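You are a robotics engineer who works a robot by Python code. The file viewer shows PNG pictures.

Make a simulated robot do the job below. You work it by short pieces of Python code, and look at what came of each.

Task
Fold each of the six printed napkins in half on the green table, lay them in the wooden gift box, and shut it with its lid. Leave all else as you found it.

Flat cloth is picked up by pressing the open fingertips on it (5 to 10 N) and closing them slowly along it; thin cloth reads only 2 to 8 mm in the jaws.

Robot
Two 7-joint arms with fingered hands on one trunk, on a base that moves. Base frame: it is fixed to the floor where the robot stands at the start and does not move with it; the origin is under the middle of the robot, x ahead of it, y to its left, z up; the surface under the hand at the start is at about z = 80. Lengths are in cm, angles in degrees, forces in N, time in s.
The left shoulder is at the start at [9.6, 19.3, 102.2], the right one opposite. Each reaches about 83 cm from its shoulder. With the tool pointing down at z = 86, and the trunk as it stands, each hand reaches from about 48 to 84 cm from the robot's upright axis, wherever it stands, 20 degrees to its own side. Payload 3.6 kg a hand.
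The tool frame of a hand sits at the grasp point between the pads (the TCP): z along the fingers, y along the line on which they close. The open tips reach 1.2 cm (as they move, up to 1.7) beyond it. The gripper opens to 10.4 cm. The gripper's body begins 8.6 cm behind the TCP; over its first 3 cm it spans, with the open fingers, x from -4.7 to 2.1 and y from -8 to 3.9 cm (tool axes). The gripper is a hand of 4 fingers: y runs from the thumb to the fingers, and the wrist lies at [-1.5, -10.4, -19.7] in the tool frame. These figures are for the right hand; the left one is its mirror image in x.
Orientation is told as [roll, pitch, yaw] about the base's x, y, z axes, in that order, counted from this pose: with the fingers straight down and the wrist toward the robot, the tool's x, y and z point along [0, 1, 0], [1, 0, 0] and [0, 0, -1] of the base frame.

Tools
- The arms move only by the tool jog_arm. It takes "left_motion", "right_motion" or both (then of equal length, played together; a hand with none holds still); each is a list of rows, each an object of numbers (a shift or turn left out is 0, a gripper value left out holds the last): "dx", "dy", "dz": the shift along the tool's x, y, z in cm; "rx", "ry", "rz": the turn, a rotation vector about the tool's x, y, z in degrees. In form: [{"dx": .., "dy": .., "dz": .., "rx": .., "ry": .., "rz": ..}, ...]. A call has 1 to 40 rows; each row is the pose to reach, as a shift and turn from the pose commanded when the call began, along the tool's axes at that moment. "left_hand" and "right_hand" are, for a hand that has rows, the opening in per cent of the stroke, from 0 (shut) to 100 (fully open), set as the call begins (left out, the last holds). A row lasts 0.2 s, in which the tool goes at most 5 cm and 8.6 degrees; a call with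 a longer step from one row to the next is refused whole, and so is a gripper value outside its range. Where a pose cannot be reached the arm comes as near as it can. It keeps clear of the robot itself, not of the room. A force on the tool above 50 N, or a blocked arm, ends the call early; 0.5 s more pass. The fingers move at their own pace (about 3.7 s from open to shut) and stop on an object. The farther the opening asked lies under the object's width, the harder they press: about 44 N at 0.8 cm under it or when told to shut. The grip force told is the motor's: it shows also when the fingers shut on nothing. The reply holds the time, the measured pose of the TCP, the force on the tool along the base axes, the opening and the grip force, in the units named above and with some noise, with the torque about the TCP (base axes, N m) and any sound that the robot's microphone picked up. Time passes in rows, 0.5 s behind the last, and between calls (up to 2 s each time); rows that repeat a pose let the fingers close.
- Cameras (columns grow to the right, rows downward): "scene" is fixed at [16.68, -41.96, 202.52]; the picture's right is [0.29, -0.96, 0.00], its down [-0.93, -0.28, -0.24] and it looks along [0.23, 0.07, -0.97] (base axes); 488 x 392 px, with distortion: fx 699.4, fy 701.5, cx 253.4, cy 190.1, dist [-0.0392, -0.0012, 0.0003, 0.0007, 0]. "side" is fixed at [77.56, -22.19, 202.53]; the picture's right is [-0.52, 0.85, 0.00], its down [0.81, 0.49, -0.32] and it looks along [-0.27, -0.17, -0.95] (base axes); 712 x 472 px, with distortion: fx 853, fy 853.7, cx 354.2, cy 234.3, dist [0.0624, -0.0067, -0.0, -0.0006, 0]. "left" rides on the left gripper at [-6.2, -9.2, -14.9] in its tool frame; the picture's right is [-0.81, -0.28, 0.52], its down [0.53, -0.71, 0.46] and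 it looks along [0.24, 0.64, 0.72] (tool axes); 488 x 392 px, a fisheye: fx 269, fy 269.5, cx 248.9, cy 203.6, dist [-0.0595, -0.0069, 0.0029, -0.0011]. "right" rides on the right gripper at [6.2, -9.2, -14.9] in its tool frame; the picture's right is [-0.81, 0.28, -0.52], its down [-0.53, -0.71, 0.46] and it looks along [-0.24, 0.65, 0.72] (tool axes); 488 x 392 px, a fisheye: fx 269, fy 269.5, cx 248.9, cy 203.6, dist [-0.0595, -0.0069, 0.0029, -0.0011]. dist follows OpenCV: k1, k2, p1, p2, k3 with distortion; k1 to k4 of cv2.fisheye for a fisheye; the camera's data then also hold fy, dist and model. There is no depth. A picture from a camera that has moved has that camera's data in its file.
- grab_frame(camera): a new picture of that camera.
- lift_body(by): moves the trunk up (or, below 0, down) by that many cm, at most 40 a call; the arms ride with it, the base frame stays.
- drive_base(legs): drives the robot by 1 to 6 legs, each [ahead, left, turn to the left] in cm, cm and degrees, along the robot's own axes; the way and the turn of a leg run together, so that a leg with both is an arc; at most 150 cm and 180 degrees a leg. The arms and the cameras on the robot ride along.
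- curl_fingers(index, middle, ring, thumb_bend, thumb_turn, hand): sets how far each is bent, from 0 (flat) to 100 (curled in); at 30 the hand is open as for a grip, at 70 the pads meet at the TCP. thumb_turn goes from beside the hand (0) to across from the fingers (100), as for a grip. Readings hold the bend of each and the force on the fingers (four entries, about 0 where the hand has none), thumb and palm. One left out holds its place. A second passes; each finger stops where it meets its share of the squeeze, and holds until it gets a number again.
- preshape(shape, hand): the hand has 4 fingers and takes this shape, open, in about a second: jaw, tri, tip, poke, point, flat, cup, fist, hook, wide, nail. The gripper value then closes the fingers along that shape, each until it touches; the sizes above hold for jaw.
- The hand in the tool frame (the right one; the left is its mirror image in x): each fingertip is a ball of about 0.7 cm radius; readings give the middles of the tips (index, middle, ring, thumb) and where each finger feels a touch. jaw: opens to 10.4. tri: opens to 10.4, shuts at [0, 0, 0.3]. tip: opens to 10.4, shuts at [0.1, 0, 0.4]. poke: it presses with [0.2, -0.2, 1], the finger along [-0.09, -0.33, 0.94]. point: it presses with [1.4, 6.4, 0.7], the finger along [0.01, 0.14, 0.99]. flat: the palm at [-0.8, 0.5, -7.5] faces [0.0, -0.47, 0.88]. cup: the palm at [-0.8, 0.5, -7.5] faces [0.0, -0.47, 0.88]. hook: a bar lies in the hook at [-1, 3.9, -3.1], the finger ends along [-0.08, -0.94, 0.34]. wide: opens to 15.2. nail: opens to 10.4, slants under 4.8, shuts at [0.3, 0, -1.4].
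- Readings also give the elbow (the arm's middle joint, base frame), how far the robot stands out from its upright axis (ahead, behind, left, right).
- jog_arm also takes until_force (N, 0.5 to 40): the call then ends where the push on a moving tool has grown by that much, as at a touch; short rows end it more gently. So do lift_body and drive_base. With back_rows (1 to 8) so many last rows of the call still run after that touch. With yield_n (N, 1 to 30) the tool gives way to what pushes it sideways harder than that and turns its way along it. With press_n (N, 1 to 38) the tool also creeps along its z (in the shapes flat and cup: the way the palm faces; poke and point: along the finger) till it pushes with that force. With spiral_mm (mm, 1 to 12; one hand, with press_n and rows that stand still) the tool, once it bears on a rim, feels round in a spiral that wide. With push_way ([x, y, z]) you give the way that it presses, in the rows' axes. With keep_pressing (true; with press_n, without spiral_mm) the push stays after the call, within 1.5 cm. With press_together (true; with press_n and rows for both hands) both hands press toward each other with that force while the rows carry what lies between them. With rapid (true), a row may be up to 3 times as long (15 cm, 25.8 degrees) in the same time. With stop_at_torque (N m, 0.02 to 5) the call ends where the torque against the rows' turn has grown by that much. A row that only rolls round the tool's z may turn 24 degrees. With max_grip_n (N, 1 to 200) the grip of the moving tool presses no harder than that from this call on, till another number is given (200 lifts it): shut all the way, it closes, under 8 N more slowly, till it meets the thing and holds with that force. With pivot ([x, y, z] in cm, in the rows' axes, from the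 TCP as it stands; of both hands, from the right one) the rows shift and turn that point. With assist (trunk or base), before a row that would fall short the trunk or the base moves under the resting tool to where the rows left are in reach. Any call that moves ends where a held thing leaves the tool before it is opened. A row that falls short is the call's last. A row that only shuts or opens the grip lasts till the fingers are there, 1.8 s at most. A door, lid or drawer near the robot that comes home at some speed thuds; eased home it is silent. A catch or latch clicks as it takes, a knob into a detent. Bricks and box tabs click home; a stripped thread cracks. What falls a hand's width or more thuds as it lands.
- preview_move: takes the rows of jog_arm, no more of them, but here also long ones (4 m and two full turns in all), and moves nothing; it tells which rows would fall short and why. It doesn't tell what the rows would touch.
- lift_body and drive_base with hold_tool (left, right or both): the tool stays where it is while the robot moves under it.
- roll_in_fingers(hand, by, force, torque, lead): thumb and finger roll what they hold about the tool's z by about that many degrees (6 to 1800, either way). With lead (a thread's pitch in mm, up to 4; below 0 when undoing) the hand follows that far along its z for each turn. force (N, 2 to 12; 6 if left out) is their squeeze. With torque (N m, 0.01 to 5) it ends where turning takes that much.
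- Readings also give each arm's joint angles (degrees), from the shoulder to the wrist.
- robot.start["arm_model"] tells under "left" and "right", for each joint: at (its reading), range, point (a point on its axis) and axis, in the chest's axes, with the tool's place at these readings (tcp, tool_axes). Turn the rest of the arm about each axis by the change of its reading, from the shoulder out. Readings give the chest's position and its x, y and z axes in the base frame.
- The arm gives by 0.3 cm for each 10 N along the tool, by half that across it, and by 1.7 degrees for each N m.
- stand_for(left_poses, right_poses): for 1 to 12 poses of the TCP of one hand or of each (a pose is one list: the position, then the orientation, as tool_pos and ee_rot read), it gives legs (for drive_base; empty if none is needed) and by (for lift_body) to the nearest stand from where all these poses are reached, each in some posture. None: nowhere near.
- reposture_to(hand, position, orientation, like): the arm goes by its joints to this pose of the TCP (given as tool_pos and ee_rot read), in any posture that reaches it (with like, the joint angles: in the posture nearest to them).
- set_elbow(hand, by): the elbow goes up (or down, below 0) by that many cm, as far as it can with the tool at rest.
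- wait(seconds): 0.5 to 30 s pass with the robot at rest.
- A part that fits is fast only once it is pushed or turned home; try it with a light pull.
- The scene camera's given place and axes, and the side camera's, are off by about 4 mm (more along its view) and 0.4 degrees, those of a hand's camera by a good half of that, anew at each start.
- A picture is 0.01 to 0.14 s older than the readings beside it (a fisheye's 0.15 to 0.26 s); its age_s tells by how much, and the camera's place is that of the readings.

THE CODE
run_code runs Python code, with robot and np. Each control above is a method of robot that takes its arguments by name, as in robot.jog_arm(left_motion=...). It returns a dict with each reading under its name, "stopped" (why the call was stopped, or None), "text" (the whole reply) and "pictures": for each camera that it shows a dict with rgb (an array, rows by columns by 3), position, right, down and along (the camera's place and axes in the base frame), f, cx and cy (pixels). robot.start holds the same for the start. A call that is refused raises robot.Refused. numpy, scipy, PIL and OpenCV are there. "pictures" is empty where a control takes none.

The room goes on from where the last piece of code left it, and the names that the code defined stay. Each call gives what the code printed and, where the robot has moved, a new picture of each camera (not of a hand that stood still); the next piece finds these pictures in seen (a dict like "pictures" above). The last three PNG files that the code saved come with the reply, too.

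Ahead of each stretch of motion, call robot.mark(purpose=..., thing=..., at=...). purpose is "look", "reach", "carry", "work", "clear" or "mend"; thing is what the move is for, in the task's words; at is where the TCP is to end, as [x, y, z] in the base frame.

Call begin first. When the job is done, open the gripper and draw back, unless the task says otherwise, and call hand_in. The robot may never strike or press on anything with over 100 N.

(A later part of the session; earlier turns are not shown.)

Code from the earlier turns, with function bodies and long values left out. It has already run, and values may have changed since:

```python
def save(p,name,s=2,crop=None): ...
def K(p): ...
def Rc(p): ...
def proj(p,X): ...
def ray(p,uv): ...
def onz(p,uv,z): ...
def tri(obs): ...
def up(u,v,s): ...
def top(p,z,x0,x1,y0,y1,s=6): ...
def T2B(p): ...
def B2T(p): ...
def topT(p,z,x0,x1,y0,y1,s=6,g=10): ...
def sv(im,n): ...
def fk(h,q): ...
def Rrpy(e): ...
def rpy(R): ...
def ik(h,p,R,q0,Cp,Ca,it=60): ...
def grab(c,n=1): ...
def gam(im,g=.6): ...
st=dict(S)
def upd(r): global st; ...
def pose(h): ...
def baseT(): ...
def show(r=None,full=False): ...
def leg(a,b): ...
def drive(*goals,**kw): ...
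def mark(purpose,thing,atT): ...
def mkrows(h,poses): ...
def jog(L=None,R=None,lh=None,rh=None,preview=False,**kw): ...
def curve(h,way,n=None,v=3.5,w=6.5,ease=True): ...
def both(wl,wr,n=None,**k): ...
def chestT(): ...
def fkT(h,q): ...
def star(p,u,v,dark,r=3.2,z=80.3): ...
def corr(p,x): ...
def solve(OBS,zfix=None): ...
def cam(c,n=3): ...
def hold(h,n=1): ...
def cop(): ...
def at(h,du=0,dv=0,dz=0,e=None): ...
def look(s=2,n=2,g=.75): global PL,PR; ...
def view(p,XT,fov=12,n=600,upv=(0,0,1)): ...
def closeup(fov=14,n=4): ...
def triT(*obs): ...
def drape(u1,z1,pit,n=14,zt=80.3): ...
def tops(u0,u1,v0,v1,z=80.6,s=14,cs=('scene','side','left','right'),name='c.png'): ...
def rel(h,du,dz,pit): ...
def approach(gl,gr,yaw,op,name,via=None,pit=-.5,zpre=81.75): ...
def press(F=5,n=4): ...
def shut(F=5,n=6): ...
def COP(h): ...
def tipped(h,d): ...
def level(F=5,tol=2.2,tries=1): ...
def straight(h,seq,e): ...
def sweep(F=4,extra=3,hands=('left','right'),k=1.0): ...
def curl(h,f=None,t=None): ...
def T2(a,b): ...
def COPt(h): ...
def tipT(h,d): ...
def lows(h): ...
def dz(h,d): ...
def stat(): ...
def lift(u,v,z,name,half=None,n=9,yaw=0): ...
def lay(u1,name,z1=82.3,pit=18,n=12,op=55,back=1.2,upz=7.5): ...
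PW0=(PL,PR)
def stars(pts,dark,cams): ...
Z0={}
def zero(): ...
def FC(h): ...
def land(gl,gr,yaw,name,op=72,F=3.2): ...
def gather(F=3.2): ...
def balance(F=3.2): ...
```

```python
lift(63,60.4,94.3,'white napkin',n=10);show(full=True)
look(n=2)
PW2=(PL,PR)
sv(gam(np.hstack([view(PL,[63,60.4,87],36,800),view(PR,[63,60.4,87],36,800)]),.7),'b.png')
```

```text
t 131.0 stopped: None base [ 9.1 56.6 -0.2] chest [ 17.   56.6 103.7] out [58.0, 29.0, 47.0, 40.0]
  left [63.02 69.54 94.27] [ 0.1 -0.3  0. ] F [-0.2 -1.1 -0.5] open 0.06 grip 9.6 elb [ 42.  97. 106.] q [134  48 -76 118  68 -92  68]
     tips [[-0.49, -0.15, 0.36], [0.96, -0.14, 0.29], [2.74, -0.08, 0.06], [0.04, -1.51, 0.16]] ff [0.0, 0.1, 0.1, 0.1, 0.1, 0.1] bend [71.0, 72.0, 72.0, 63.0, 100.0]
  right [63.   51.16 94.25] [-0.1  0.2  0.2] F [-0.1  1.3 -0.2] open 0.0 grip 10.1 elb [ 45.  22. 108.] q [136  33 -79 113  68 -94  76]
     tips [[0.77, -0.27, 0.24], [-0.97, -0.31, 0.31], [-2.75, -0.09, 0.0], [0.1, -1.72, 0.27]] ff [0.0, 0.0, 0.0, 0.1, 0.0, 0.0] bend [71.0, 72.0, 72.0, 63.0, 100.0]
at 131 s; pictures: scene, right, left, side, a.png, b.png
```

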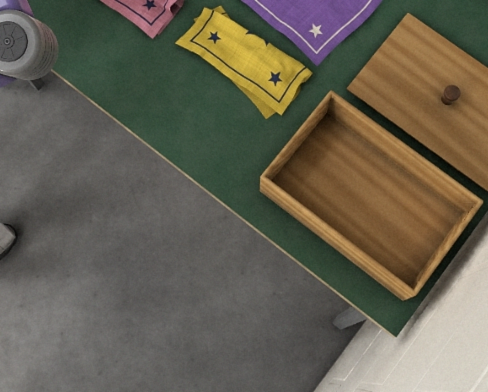

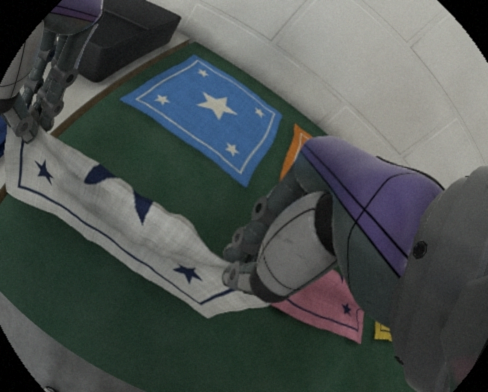

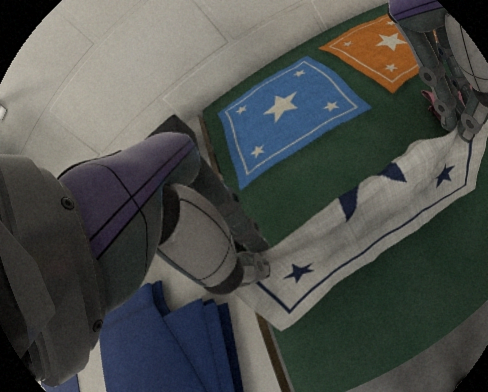

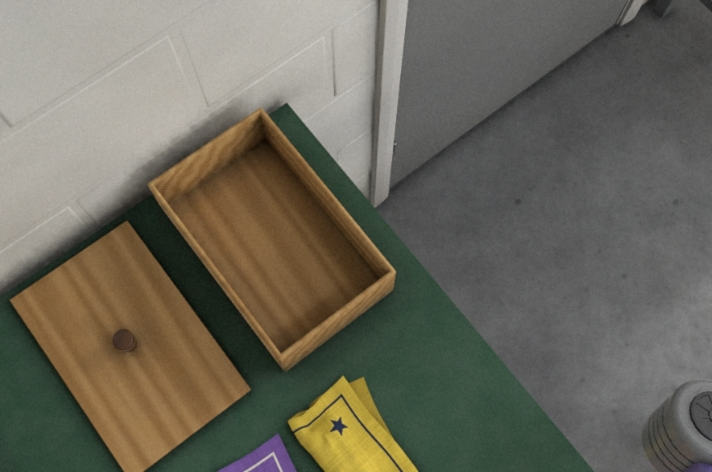

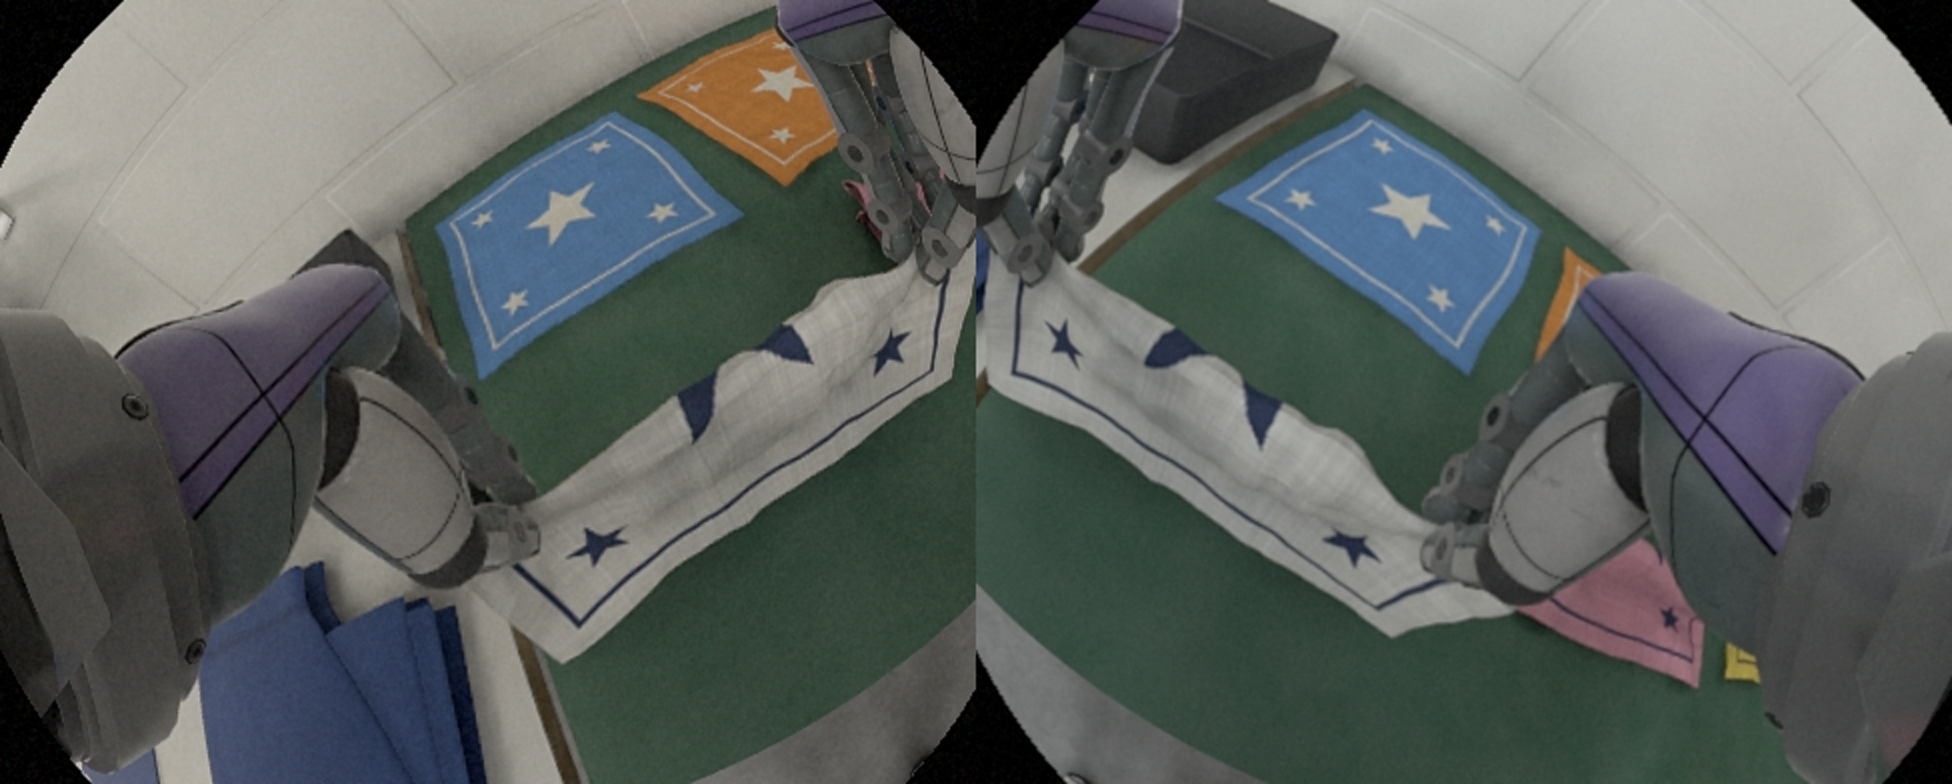

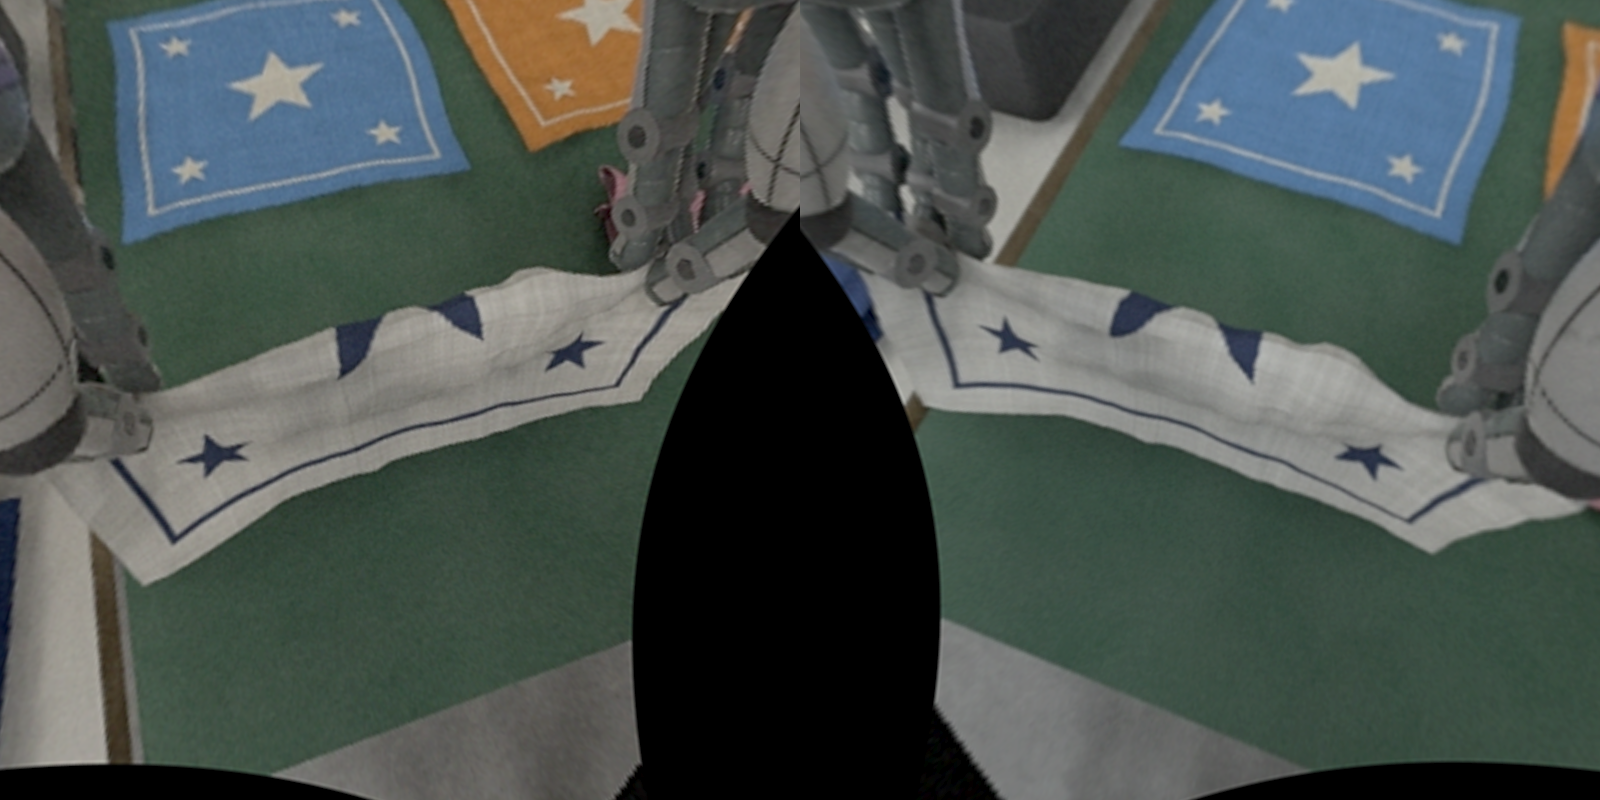

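```python
def path2(way,n,v=None):
    """way: [u,z,pitch] for both hands, v and yaw kept"""
    W=[]
    for h in('left','right'):
        p,R=pose(h);W.append([[u,p[1],z,0,pi,0] for u,z,pi in way])
    return both(*W,n=n)
def release(name,op=72,back=-1,upz=7.5):
    v=(pose('left')[0][1]+pose('right')[0][1])/2;p=pose('left')[0]
    mark('clear',name,[p[0]+back,v,p[2]+upz])
    seq=[(.1,0,17),(.5,.1,15),(1,.2,12),(1.5,.3,9),(2,.5,6),(2.4,.8,4),(2.7,1.4,2),(2.7,3,0),((2.7+back)/2,upz*.72,0),(back,upz,0)]
    return jog([rel('left',*s) for s in seq],[rel('right',*s) for s in seq],lh=op,rh=op,max_grip_n=10)
mark('work','white napkin',[73.8,60.4,82.2])
r=jog(*path2([[64.3,92.6,1],[65.4,90,4],[69.8,86,11],[73.8,82.2,18]],13));show()
look(n=2);tops(55,87,44,78,z=80.6,s=17,cs=('left','right'),name='b.png')
release('white napkin');show()
look(n=3);tops(55,87,44,78,z=80.6,s=17,cs=('left','right'))
```

```text
t 134.1 stopped: None base [ 9.1 56.6 -0.2] chest [ 17.   56.6 103.7] out [72.0, 29.0, 40.0, 33.0]
  left [73.79 69.45 82.15] [-0.3 18.1 -0.2] F [-0.2 -0.5  0.1] open 0.06 grip 10.2 elb [ 47.  89. 101.] q [124  30 -82  74  73 -82  44]
  right [73.86 51.18 82.18] [ 0.1 18.  -0. ] F [-0.1  1.3 -0.2] open 0.0 grip 9.8 elb [ 49.  30. 102.] q [125  18 -84  68  72 -82  49]
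t 136.6 stopped: None base [ 9.1 56.6 -0.2] chest [ 17.   56.6 103.6] out [71.0, 29.0, 44.0, 38.0]
  left [72.82 69.52 89.61] [ 0.1 -0.1 -0.1] F [-0.1  0.3  0. ] open 7.31 grip 0.2 elb [ 45.  93. 104.] q [129  40 -81  96  62 -80  57]
  right [72.88 51.12 89.68] [ 0.2 -0.2 -0. ] F [ 0.1  0.  -0.3] open 7.68 grip 0.0 elb [ 47.  25. 105.] q [132  28 -84  91  61 -81  64]
at 137 s; pictures: scene, right, left, side, b.png, a.png, c.png
```

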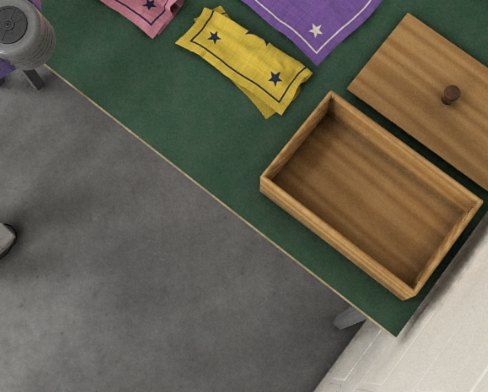

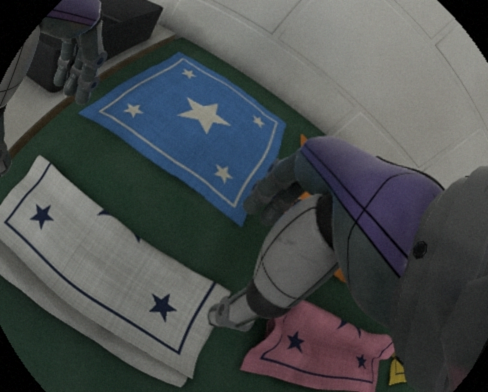

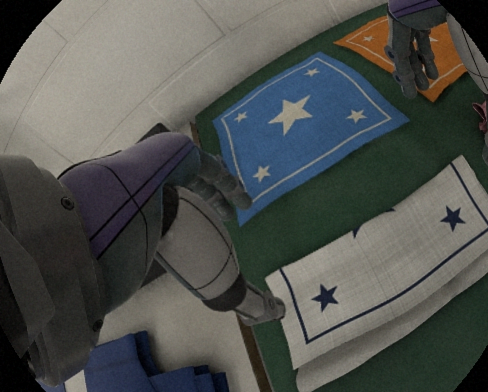

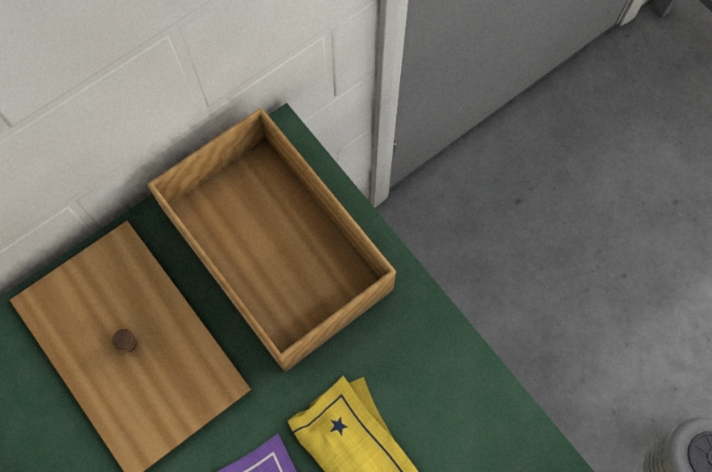

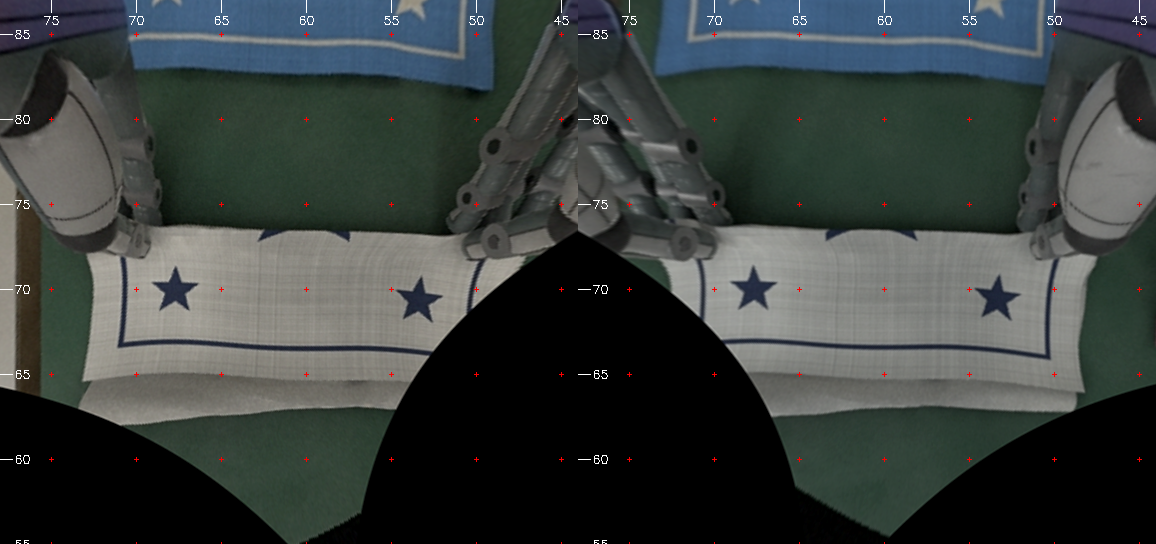

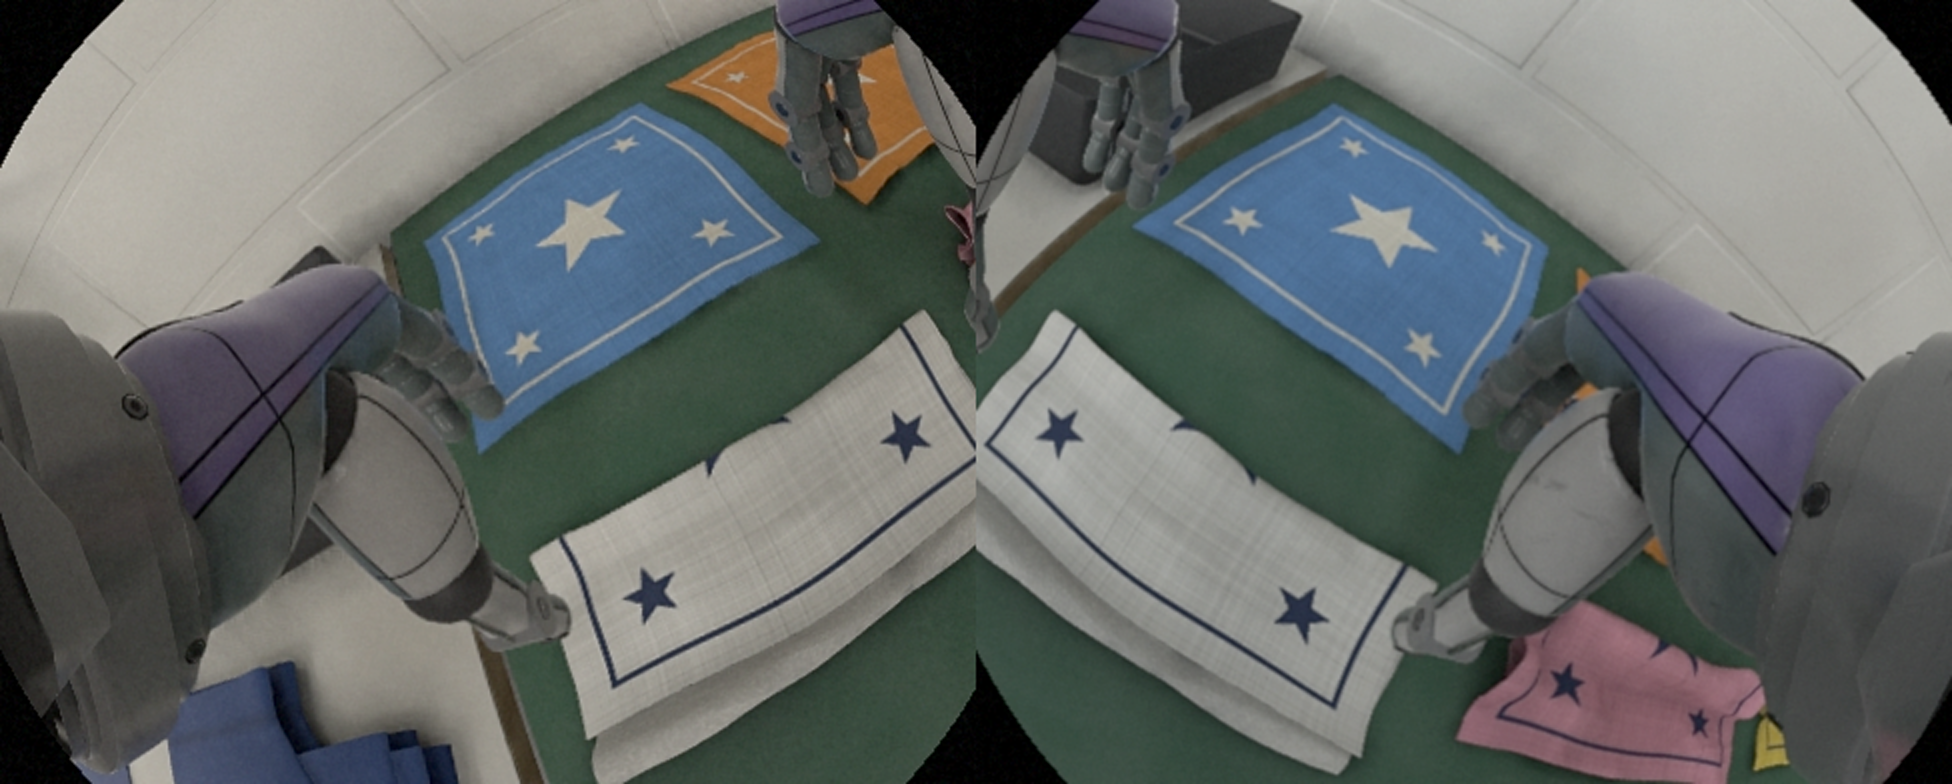

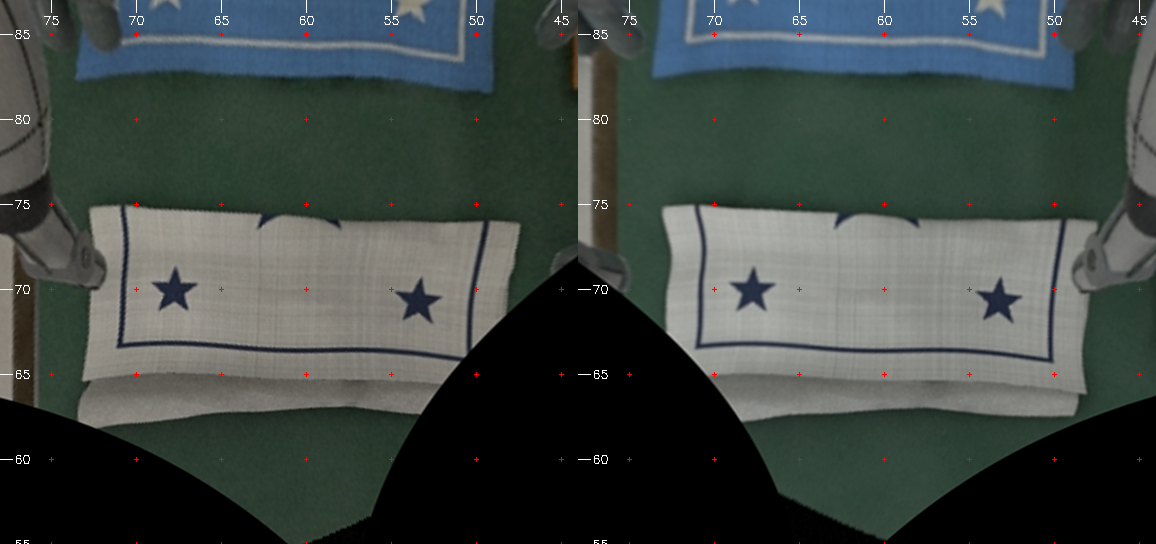

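```python
mark('reach','blue napkin',[95,60.4,89.6])
r=drive([28,57,0]);show()
look(n=2)
print('blue',stars([(102.3,67.1),(101.8,52.7),(88.1,68.2),(87.3,53.6)],0,(PL,PR)))
sv(gam(np.hstack([topT(p,80.5,70,115,35,95,12,5) for p in(PL,PR)]),.8),'c.png')
```

```text
t 138.4 stopped: None base [28.2 57.3 -0.2] chest [ 35.8  56.9 103.6] out [71.0, 29.0, 44.0, 38.0]
  left [91.56 70.05 89.6 ] [0.1 0.  0.1] F [-0.4  0.3 -0.2] open 7.31 grip 0.1 elb [ 63.  94. 104.] q [129  40 -81  96  62 -80  57]
  right [91.71 51.72 89.63] [0.2 0.  0.2] F [0.3 0.2 0.1] open 7.68 grip 0.1 elb [ 66.  26. 105.] q [132  28 -84  91  62 -81  64]
blue [array([102.76,  67.2 ]), array([102.17,  52.78]), array([88.4, 68.3]), array([87.77, 53.67])]
at 138 s; pictures: scene, right, left, side, a.png, c.png
```

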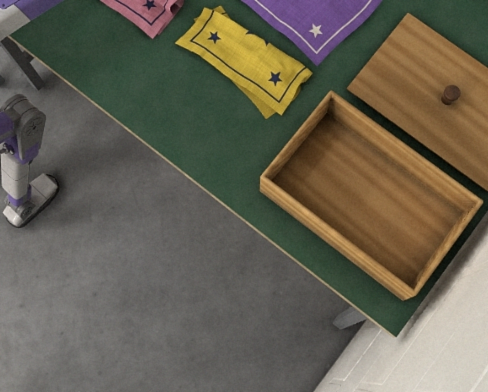

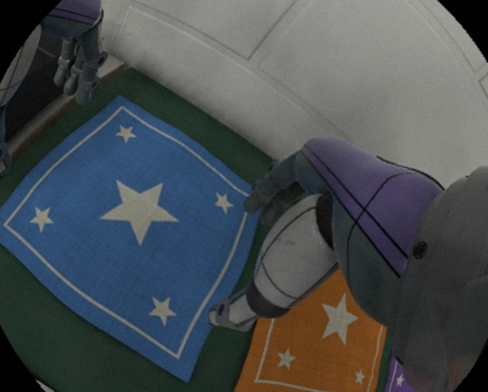

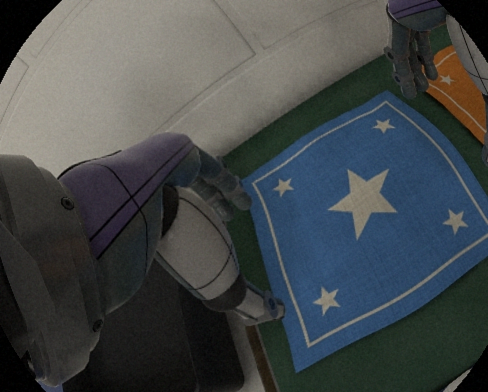

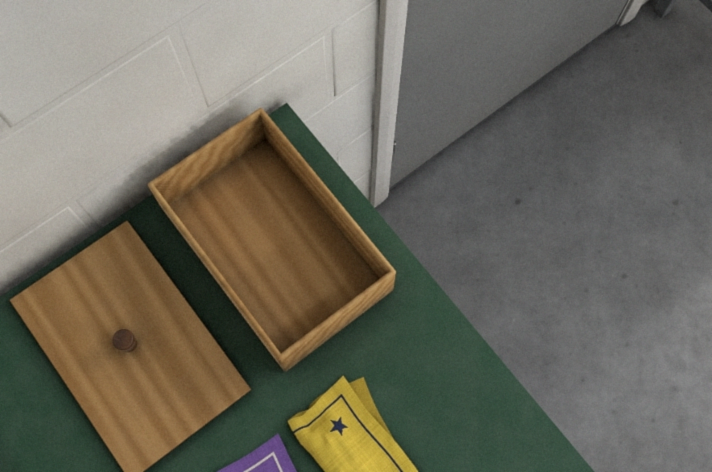

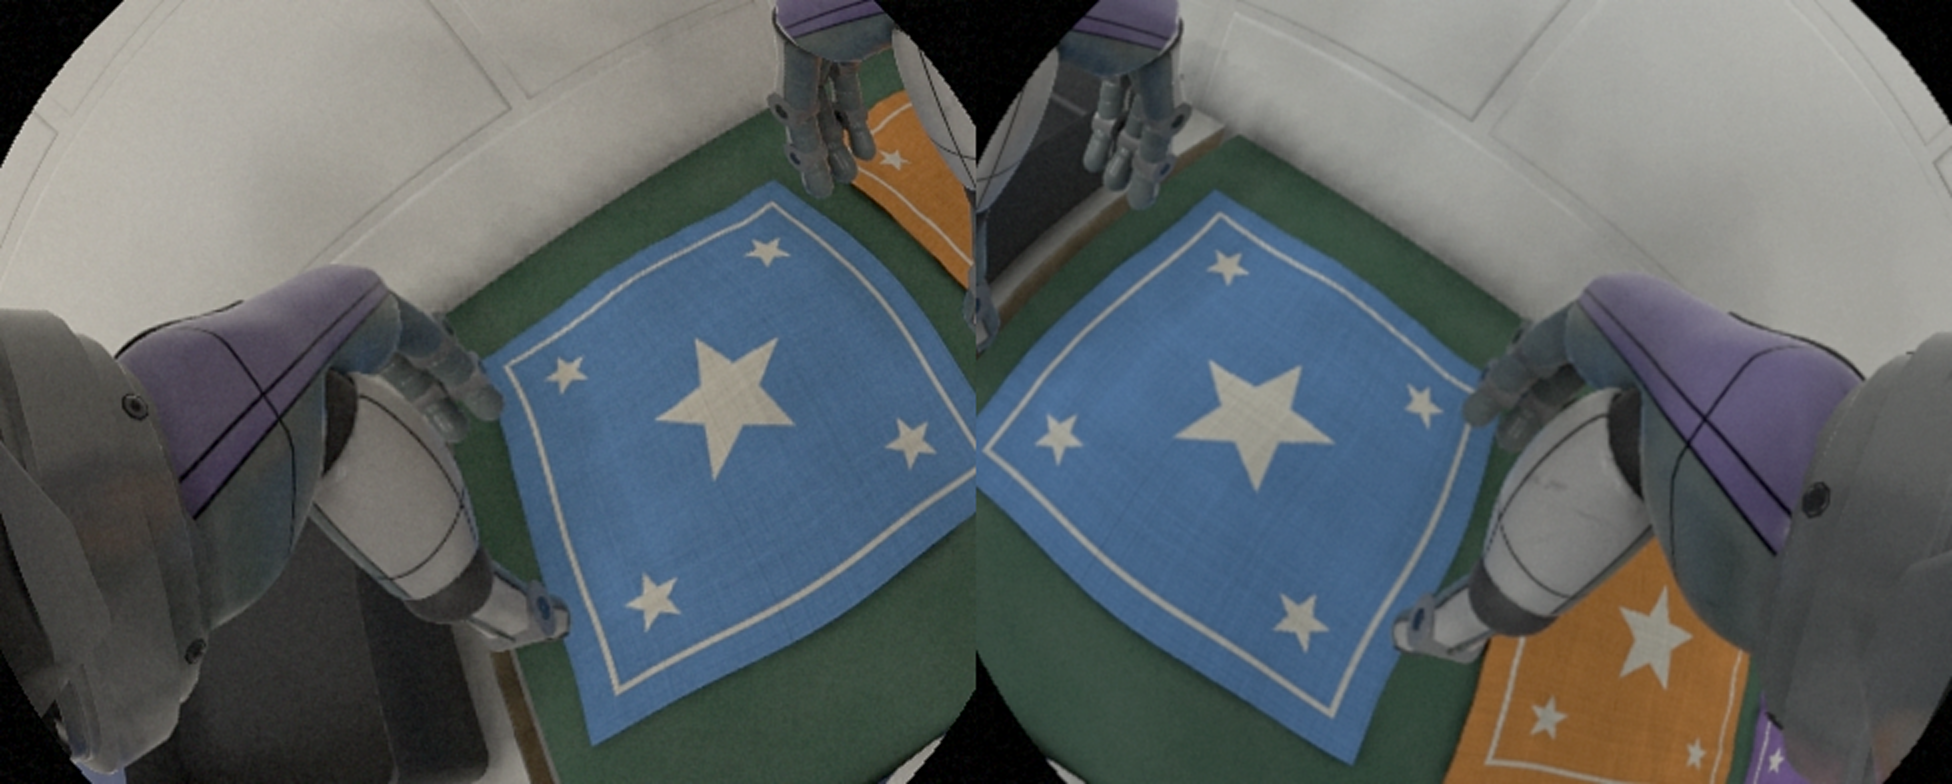

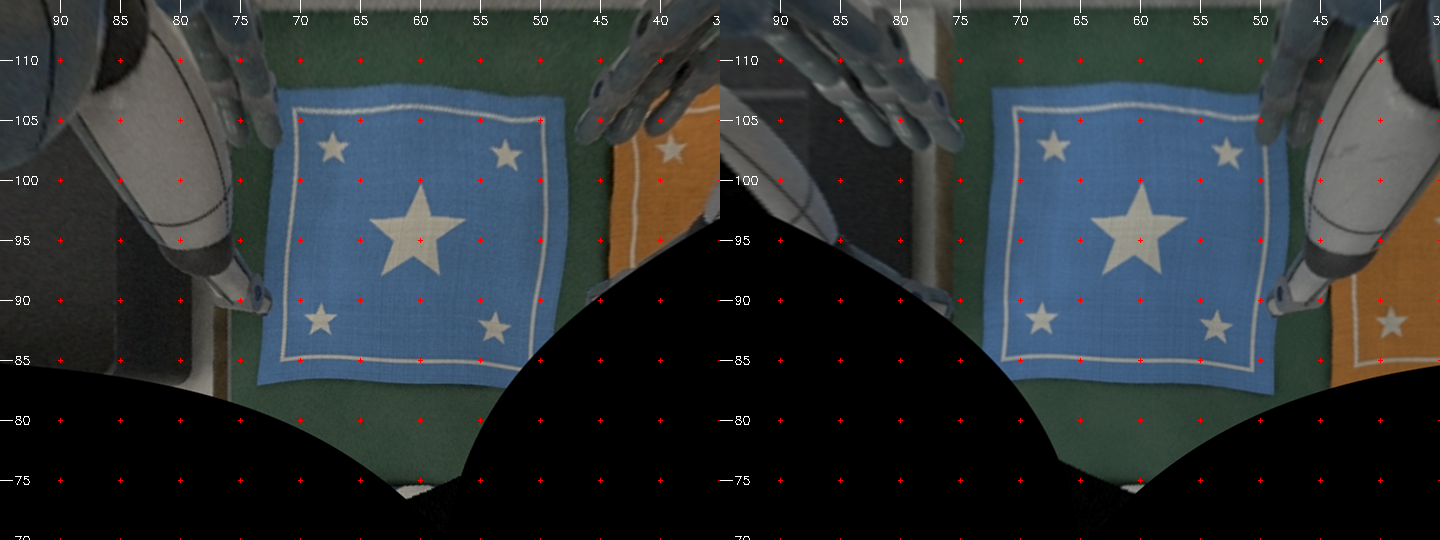

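```python
def gather(F=3.2,ramp=1.0):
    d={h:float(np.clip(-.08*FC(h)[1],-.35,.35)) for h in('left','right')}
    f=[0,.1,.3,.55,.8,1,1,1,1,1]
    r=jog([tipT('left',d['left']+ramp*x) for x in f],[tipT('right',d['right']+ramp*x) for x in f],lh=0,rh=0,press_n=F,max_grip_n=10)
    print(r['stopped'],[st[h+'_fingertips'] for h in('left','right')],[FC(h) for h in('left','right')])
    r=jog([dz('left',.08)]*6,[dz('right',.08)]*6,lh=0,rh=0,max_grip_n=10)
    print(r['stopped'],[st[h+'_fingertips'] for h in('left','right')],[(st[h+'_opening'],st[h+'_gripper_force']) for h in('left','right')])
land([95.55,69.6],[94.8,51.4],-3,'blue napkin')
balance();gather()
closeup();tops(79,111,44,78,z=80.3,s=17,cs=('left','right'))
```

```text
{'left': ([95.57, 69.61, 81.19], [0.1, -0.7, -2.8], (1.2, -4.6)), 'right': ([94.84, 51.41, 81.2], [0.1, -0.5, -2.9], (2.1, -3.6))}
bal [(1.3, 2.9), (-0.2, 2.4)]
None [[[-0.62, 2.04, 0.43], [1.14, 2.26, 0.36], [2.65, 0.86, 0.0], [0.03, -1.79, 0.32]], [[0.58, 1.16, 0.54], [-1.08, 0.86, 0.41], [-2.77, 0.7, 0.12], [0.04, -1.84, 0.34]]] [(2.8, 3.7), (0.5, 2.7)]
None [[[-0.54, 1.48, 0.32], [1.05, 0.38, 0.56], [2.72, 0.41, 0.1], [-0.15, 0.13, 0.3]], [[0.71, 0.24, 0.38], [-0.94, -0.04, 0.41], [-2.81, 0.0, 0.01], [-0.08, -0.33, 0.26]]] [(0.0, 10.1), (0.0, 9.5)]
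at 147 s; pictures: scene, right, left, side, a.png, b.png, c.png
```

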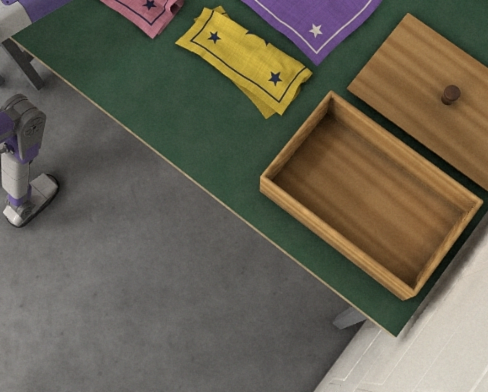

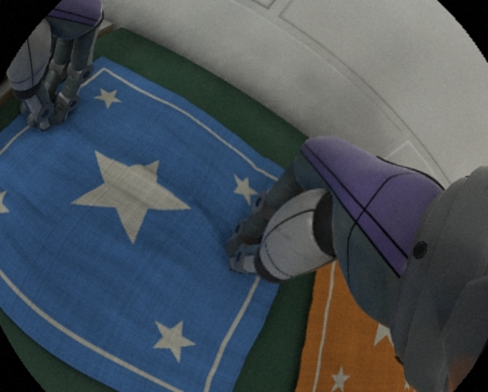

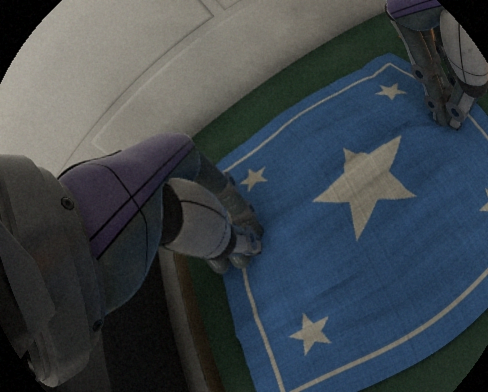

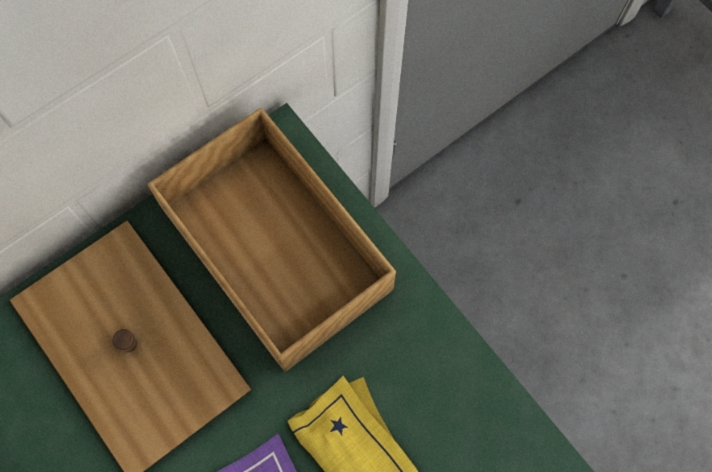

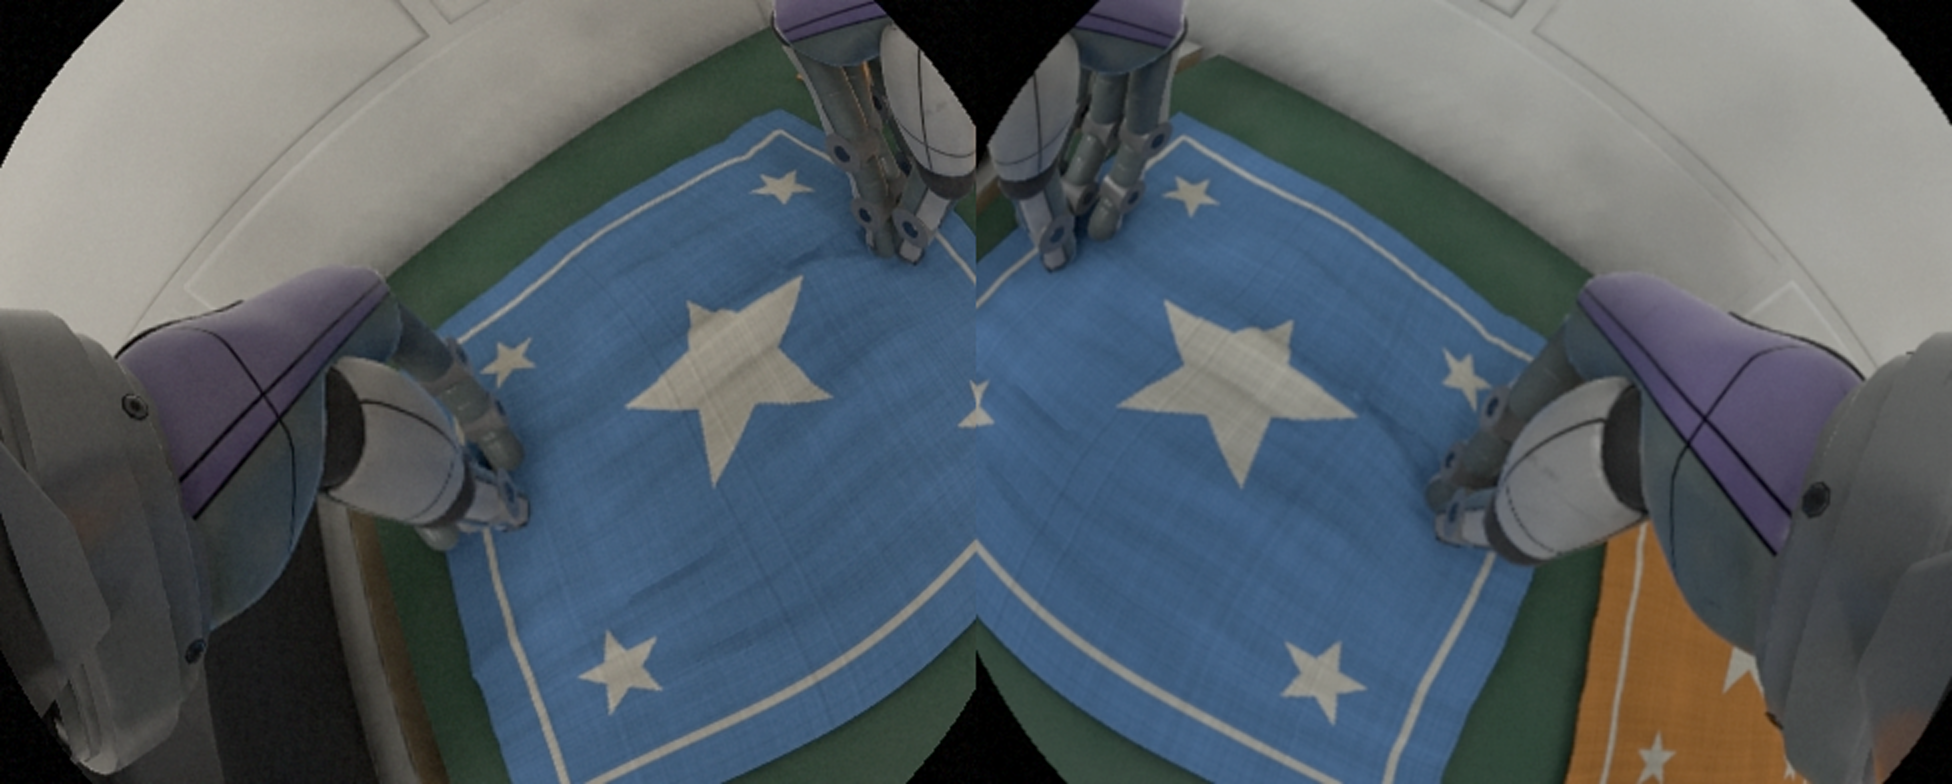

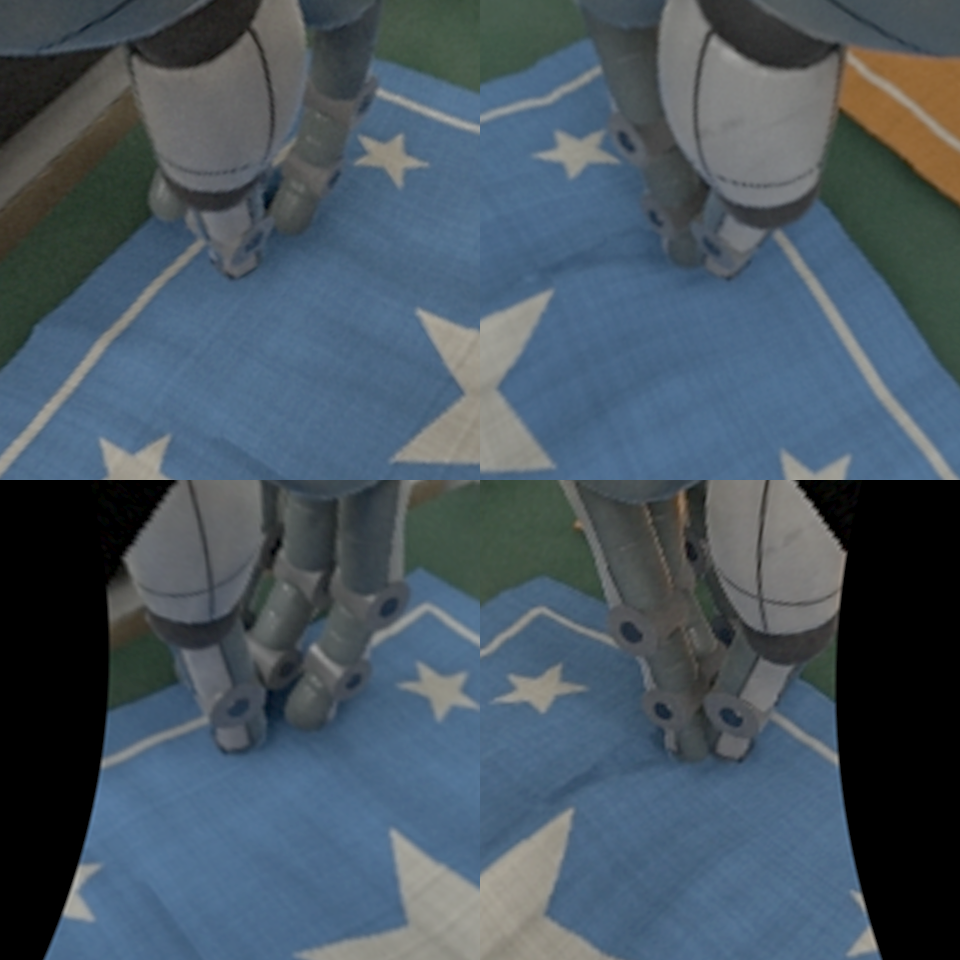

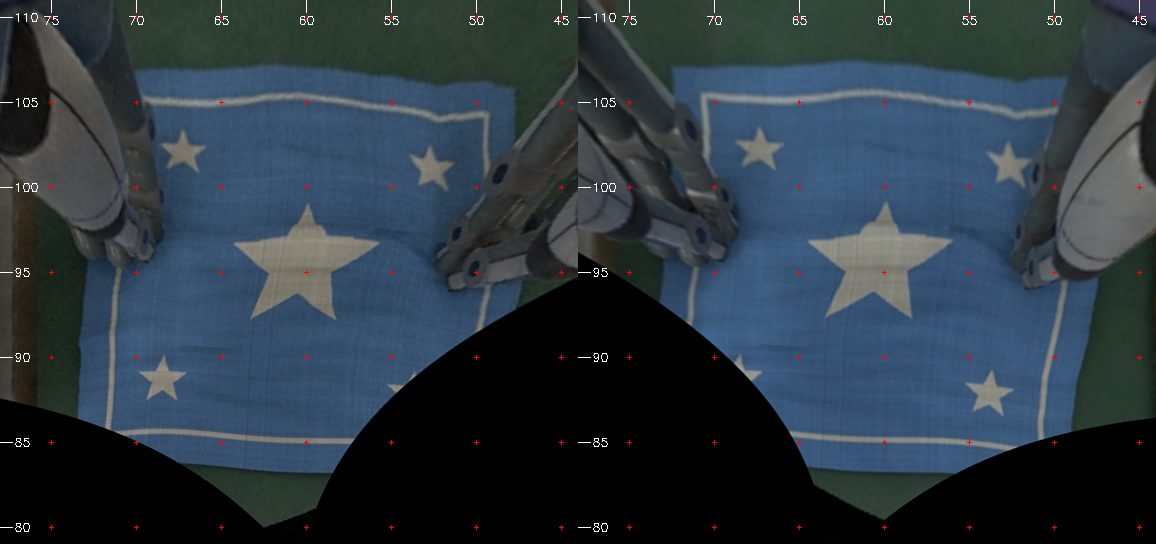

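```python
def settle(F=3.0,tol=.6,tries=4,hands=('left','right'),cop=None):
    """position-mode correction of the press, from the steady readings"""
    for i in range(tries):
        f={h:FC(h) for h in hands}
        ok=all(abs(f[h][0]-F)<=tol for h in hands)
        if ok: break
        M={}
        for h in hands:
            e=F-f[h][0];d=-(.055*e+(.05 if f[h][0]<.4 else 0)) if abs(e)>tol*.6 else 0
            p,R=pose(h);M[h]=[(p+[0,0,d],R)]
        jog(M.get('left'),M.get('right'))
    print('settle',i,{h:(pose(h)[0][2].round(2),rpy(pose(h)[1])[1].round(1),FC(h)) for h in hands})
mark('mend','blue napkin',[94.6,60.4,81.2])
E=[0,.9,-3]
pl=pose('left')[0];pr=pose('right')[0]
L=[(pl+[0,0,.9],Rrpy(E))]+[(np.array([95.3,69.5,82.6]),Rrpy(E))]*8+[(np.array([95.3,69.5,z]),Rrpy(E)) for z in(82,81.5)]
R=[(pr+[0,0,.9],Rrpy(E))]+[(np.array([94.1,51.4,82.6]),Rrpy(E))]*8+[(np.array([94.1,51.4,z]),Rrpy(E)) for z in(82,81.5)]
r=jog(L,R,lh=55,rh=55,max_grip_n=10);zero();show(full=True)
r=jog([(np.r_[pose('left')[0][:2],81.17],Rrpy(E))],[(np.r_[pose('right')[0][:2],81.17],Rrpy(E))]);print([FC(h) for h in('left','right')])
settle()
def drag(d,n=5):
    M=[]
    for h in('left','right'):
        p,R=pose(h);y=R[:,1].copy();y[2]=0;y/=np.linalg.norm(y)
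        t=np.arange(1,n+1)/n;t=t-.5*np.sin(2*np.pi*t)/(2*np.pi)
        M.append([(p-y*d*s,R) for s in t])
    return jog(*M)
mark('work','blue napkin',[91.6,60.4,81.2])
drag(3.0);print([FC(h) for h in('left','right')])
closeup();tops(79,111,44,78,z=80.3,s=17,cs=('left','right'))
```

```text
t 149.9 stopped: None base [28.2 57.3 -0.2] chest [ 35.8  56.9 103.6] out [74.0, 29.0, 42.0, 36.0]
  left [95.21 69.52 81.43] [-0.1  0.7 -3. ] F [-0.3  0.1  0. ] open 5.54 grip 0.1 elb [ 65.  92. 100.] q [120  36 -82  86  57 -70  52]
     tips [[-0.57, 3.57, 0.41], [1.07, 3.48, 0.39], [2.81, 3.59, 0.06], [-0.01, -3.72, 0.22]] ff [0.1, 0.0, 0.0, 0.1, 0.0, 0.0] bend [48.0, 48.0, 48.0, 50.0, 100.0]
  right [94.14 51.46 81.59] [-0.1  1.2 -2.9] F [ 0.1 -0.1  0.2] open 5.71 grip 0.0 elb [ 67.  27. 101.] q [124  25 -88  84  55 -75  66]
     tips [[0.61, 3.58, 0.41], [-1.08, 3.59, 0.4], [-2.61, 3.56, 0.04], [0.08, -3.7, 0.27]] ff [0.0, 0.0, 0.0, 0.1, 0.0, 0.1] bend [48.0, 48.0, 48.0, 48.0, 100.0]
[(2.6, 3.5), (2.9, 5.0)]
settle 0 {'left': (np.float64(81.3), np.float64(1.2), (2.6, 3.5)), 'right': (np.float64(81.28), np.float64(1.0), (2.9, 5.0))}
[(2.2, 3.0), (3.0, 5.3)]
at 152 s; pictures: scene, right, left, side, a.png, b.png, c.png
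```

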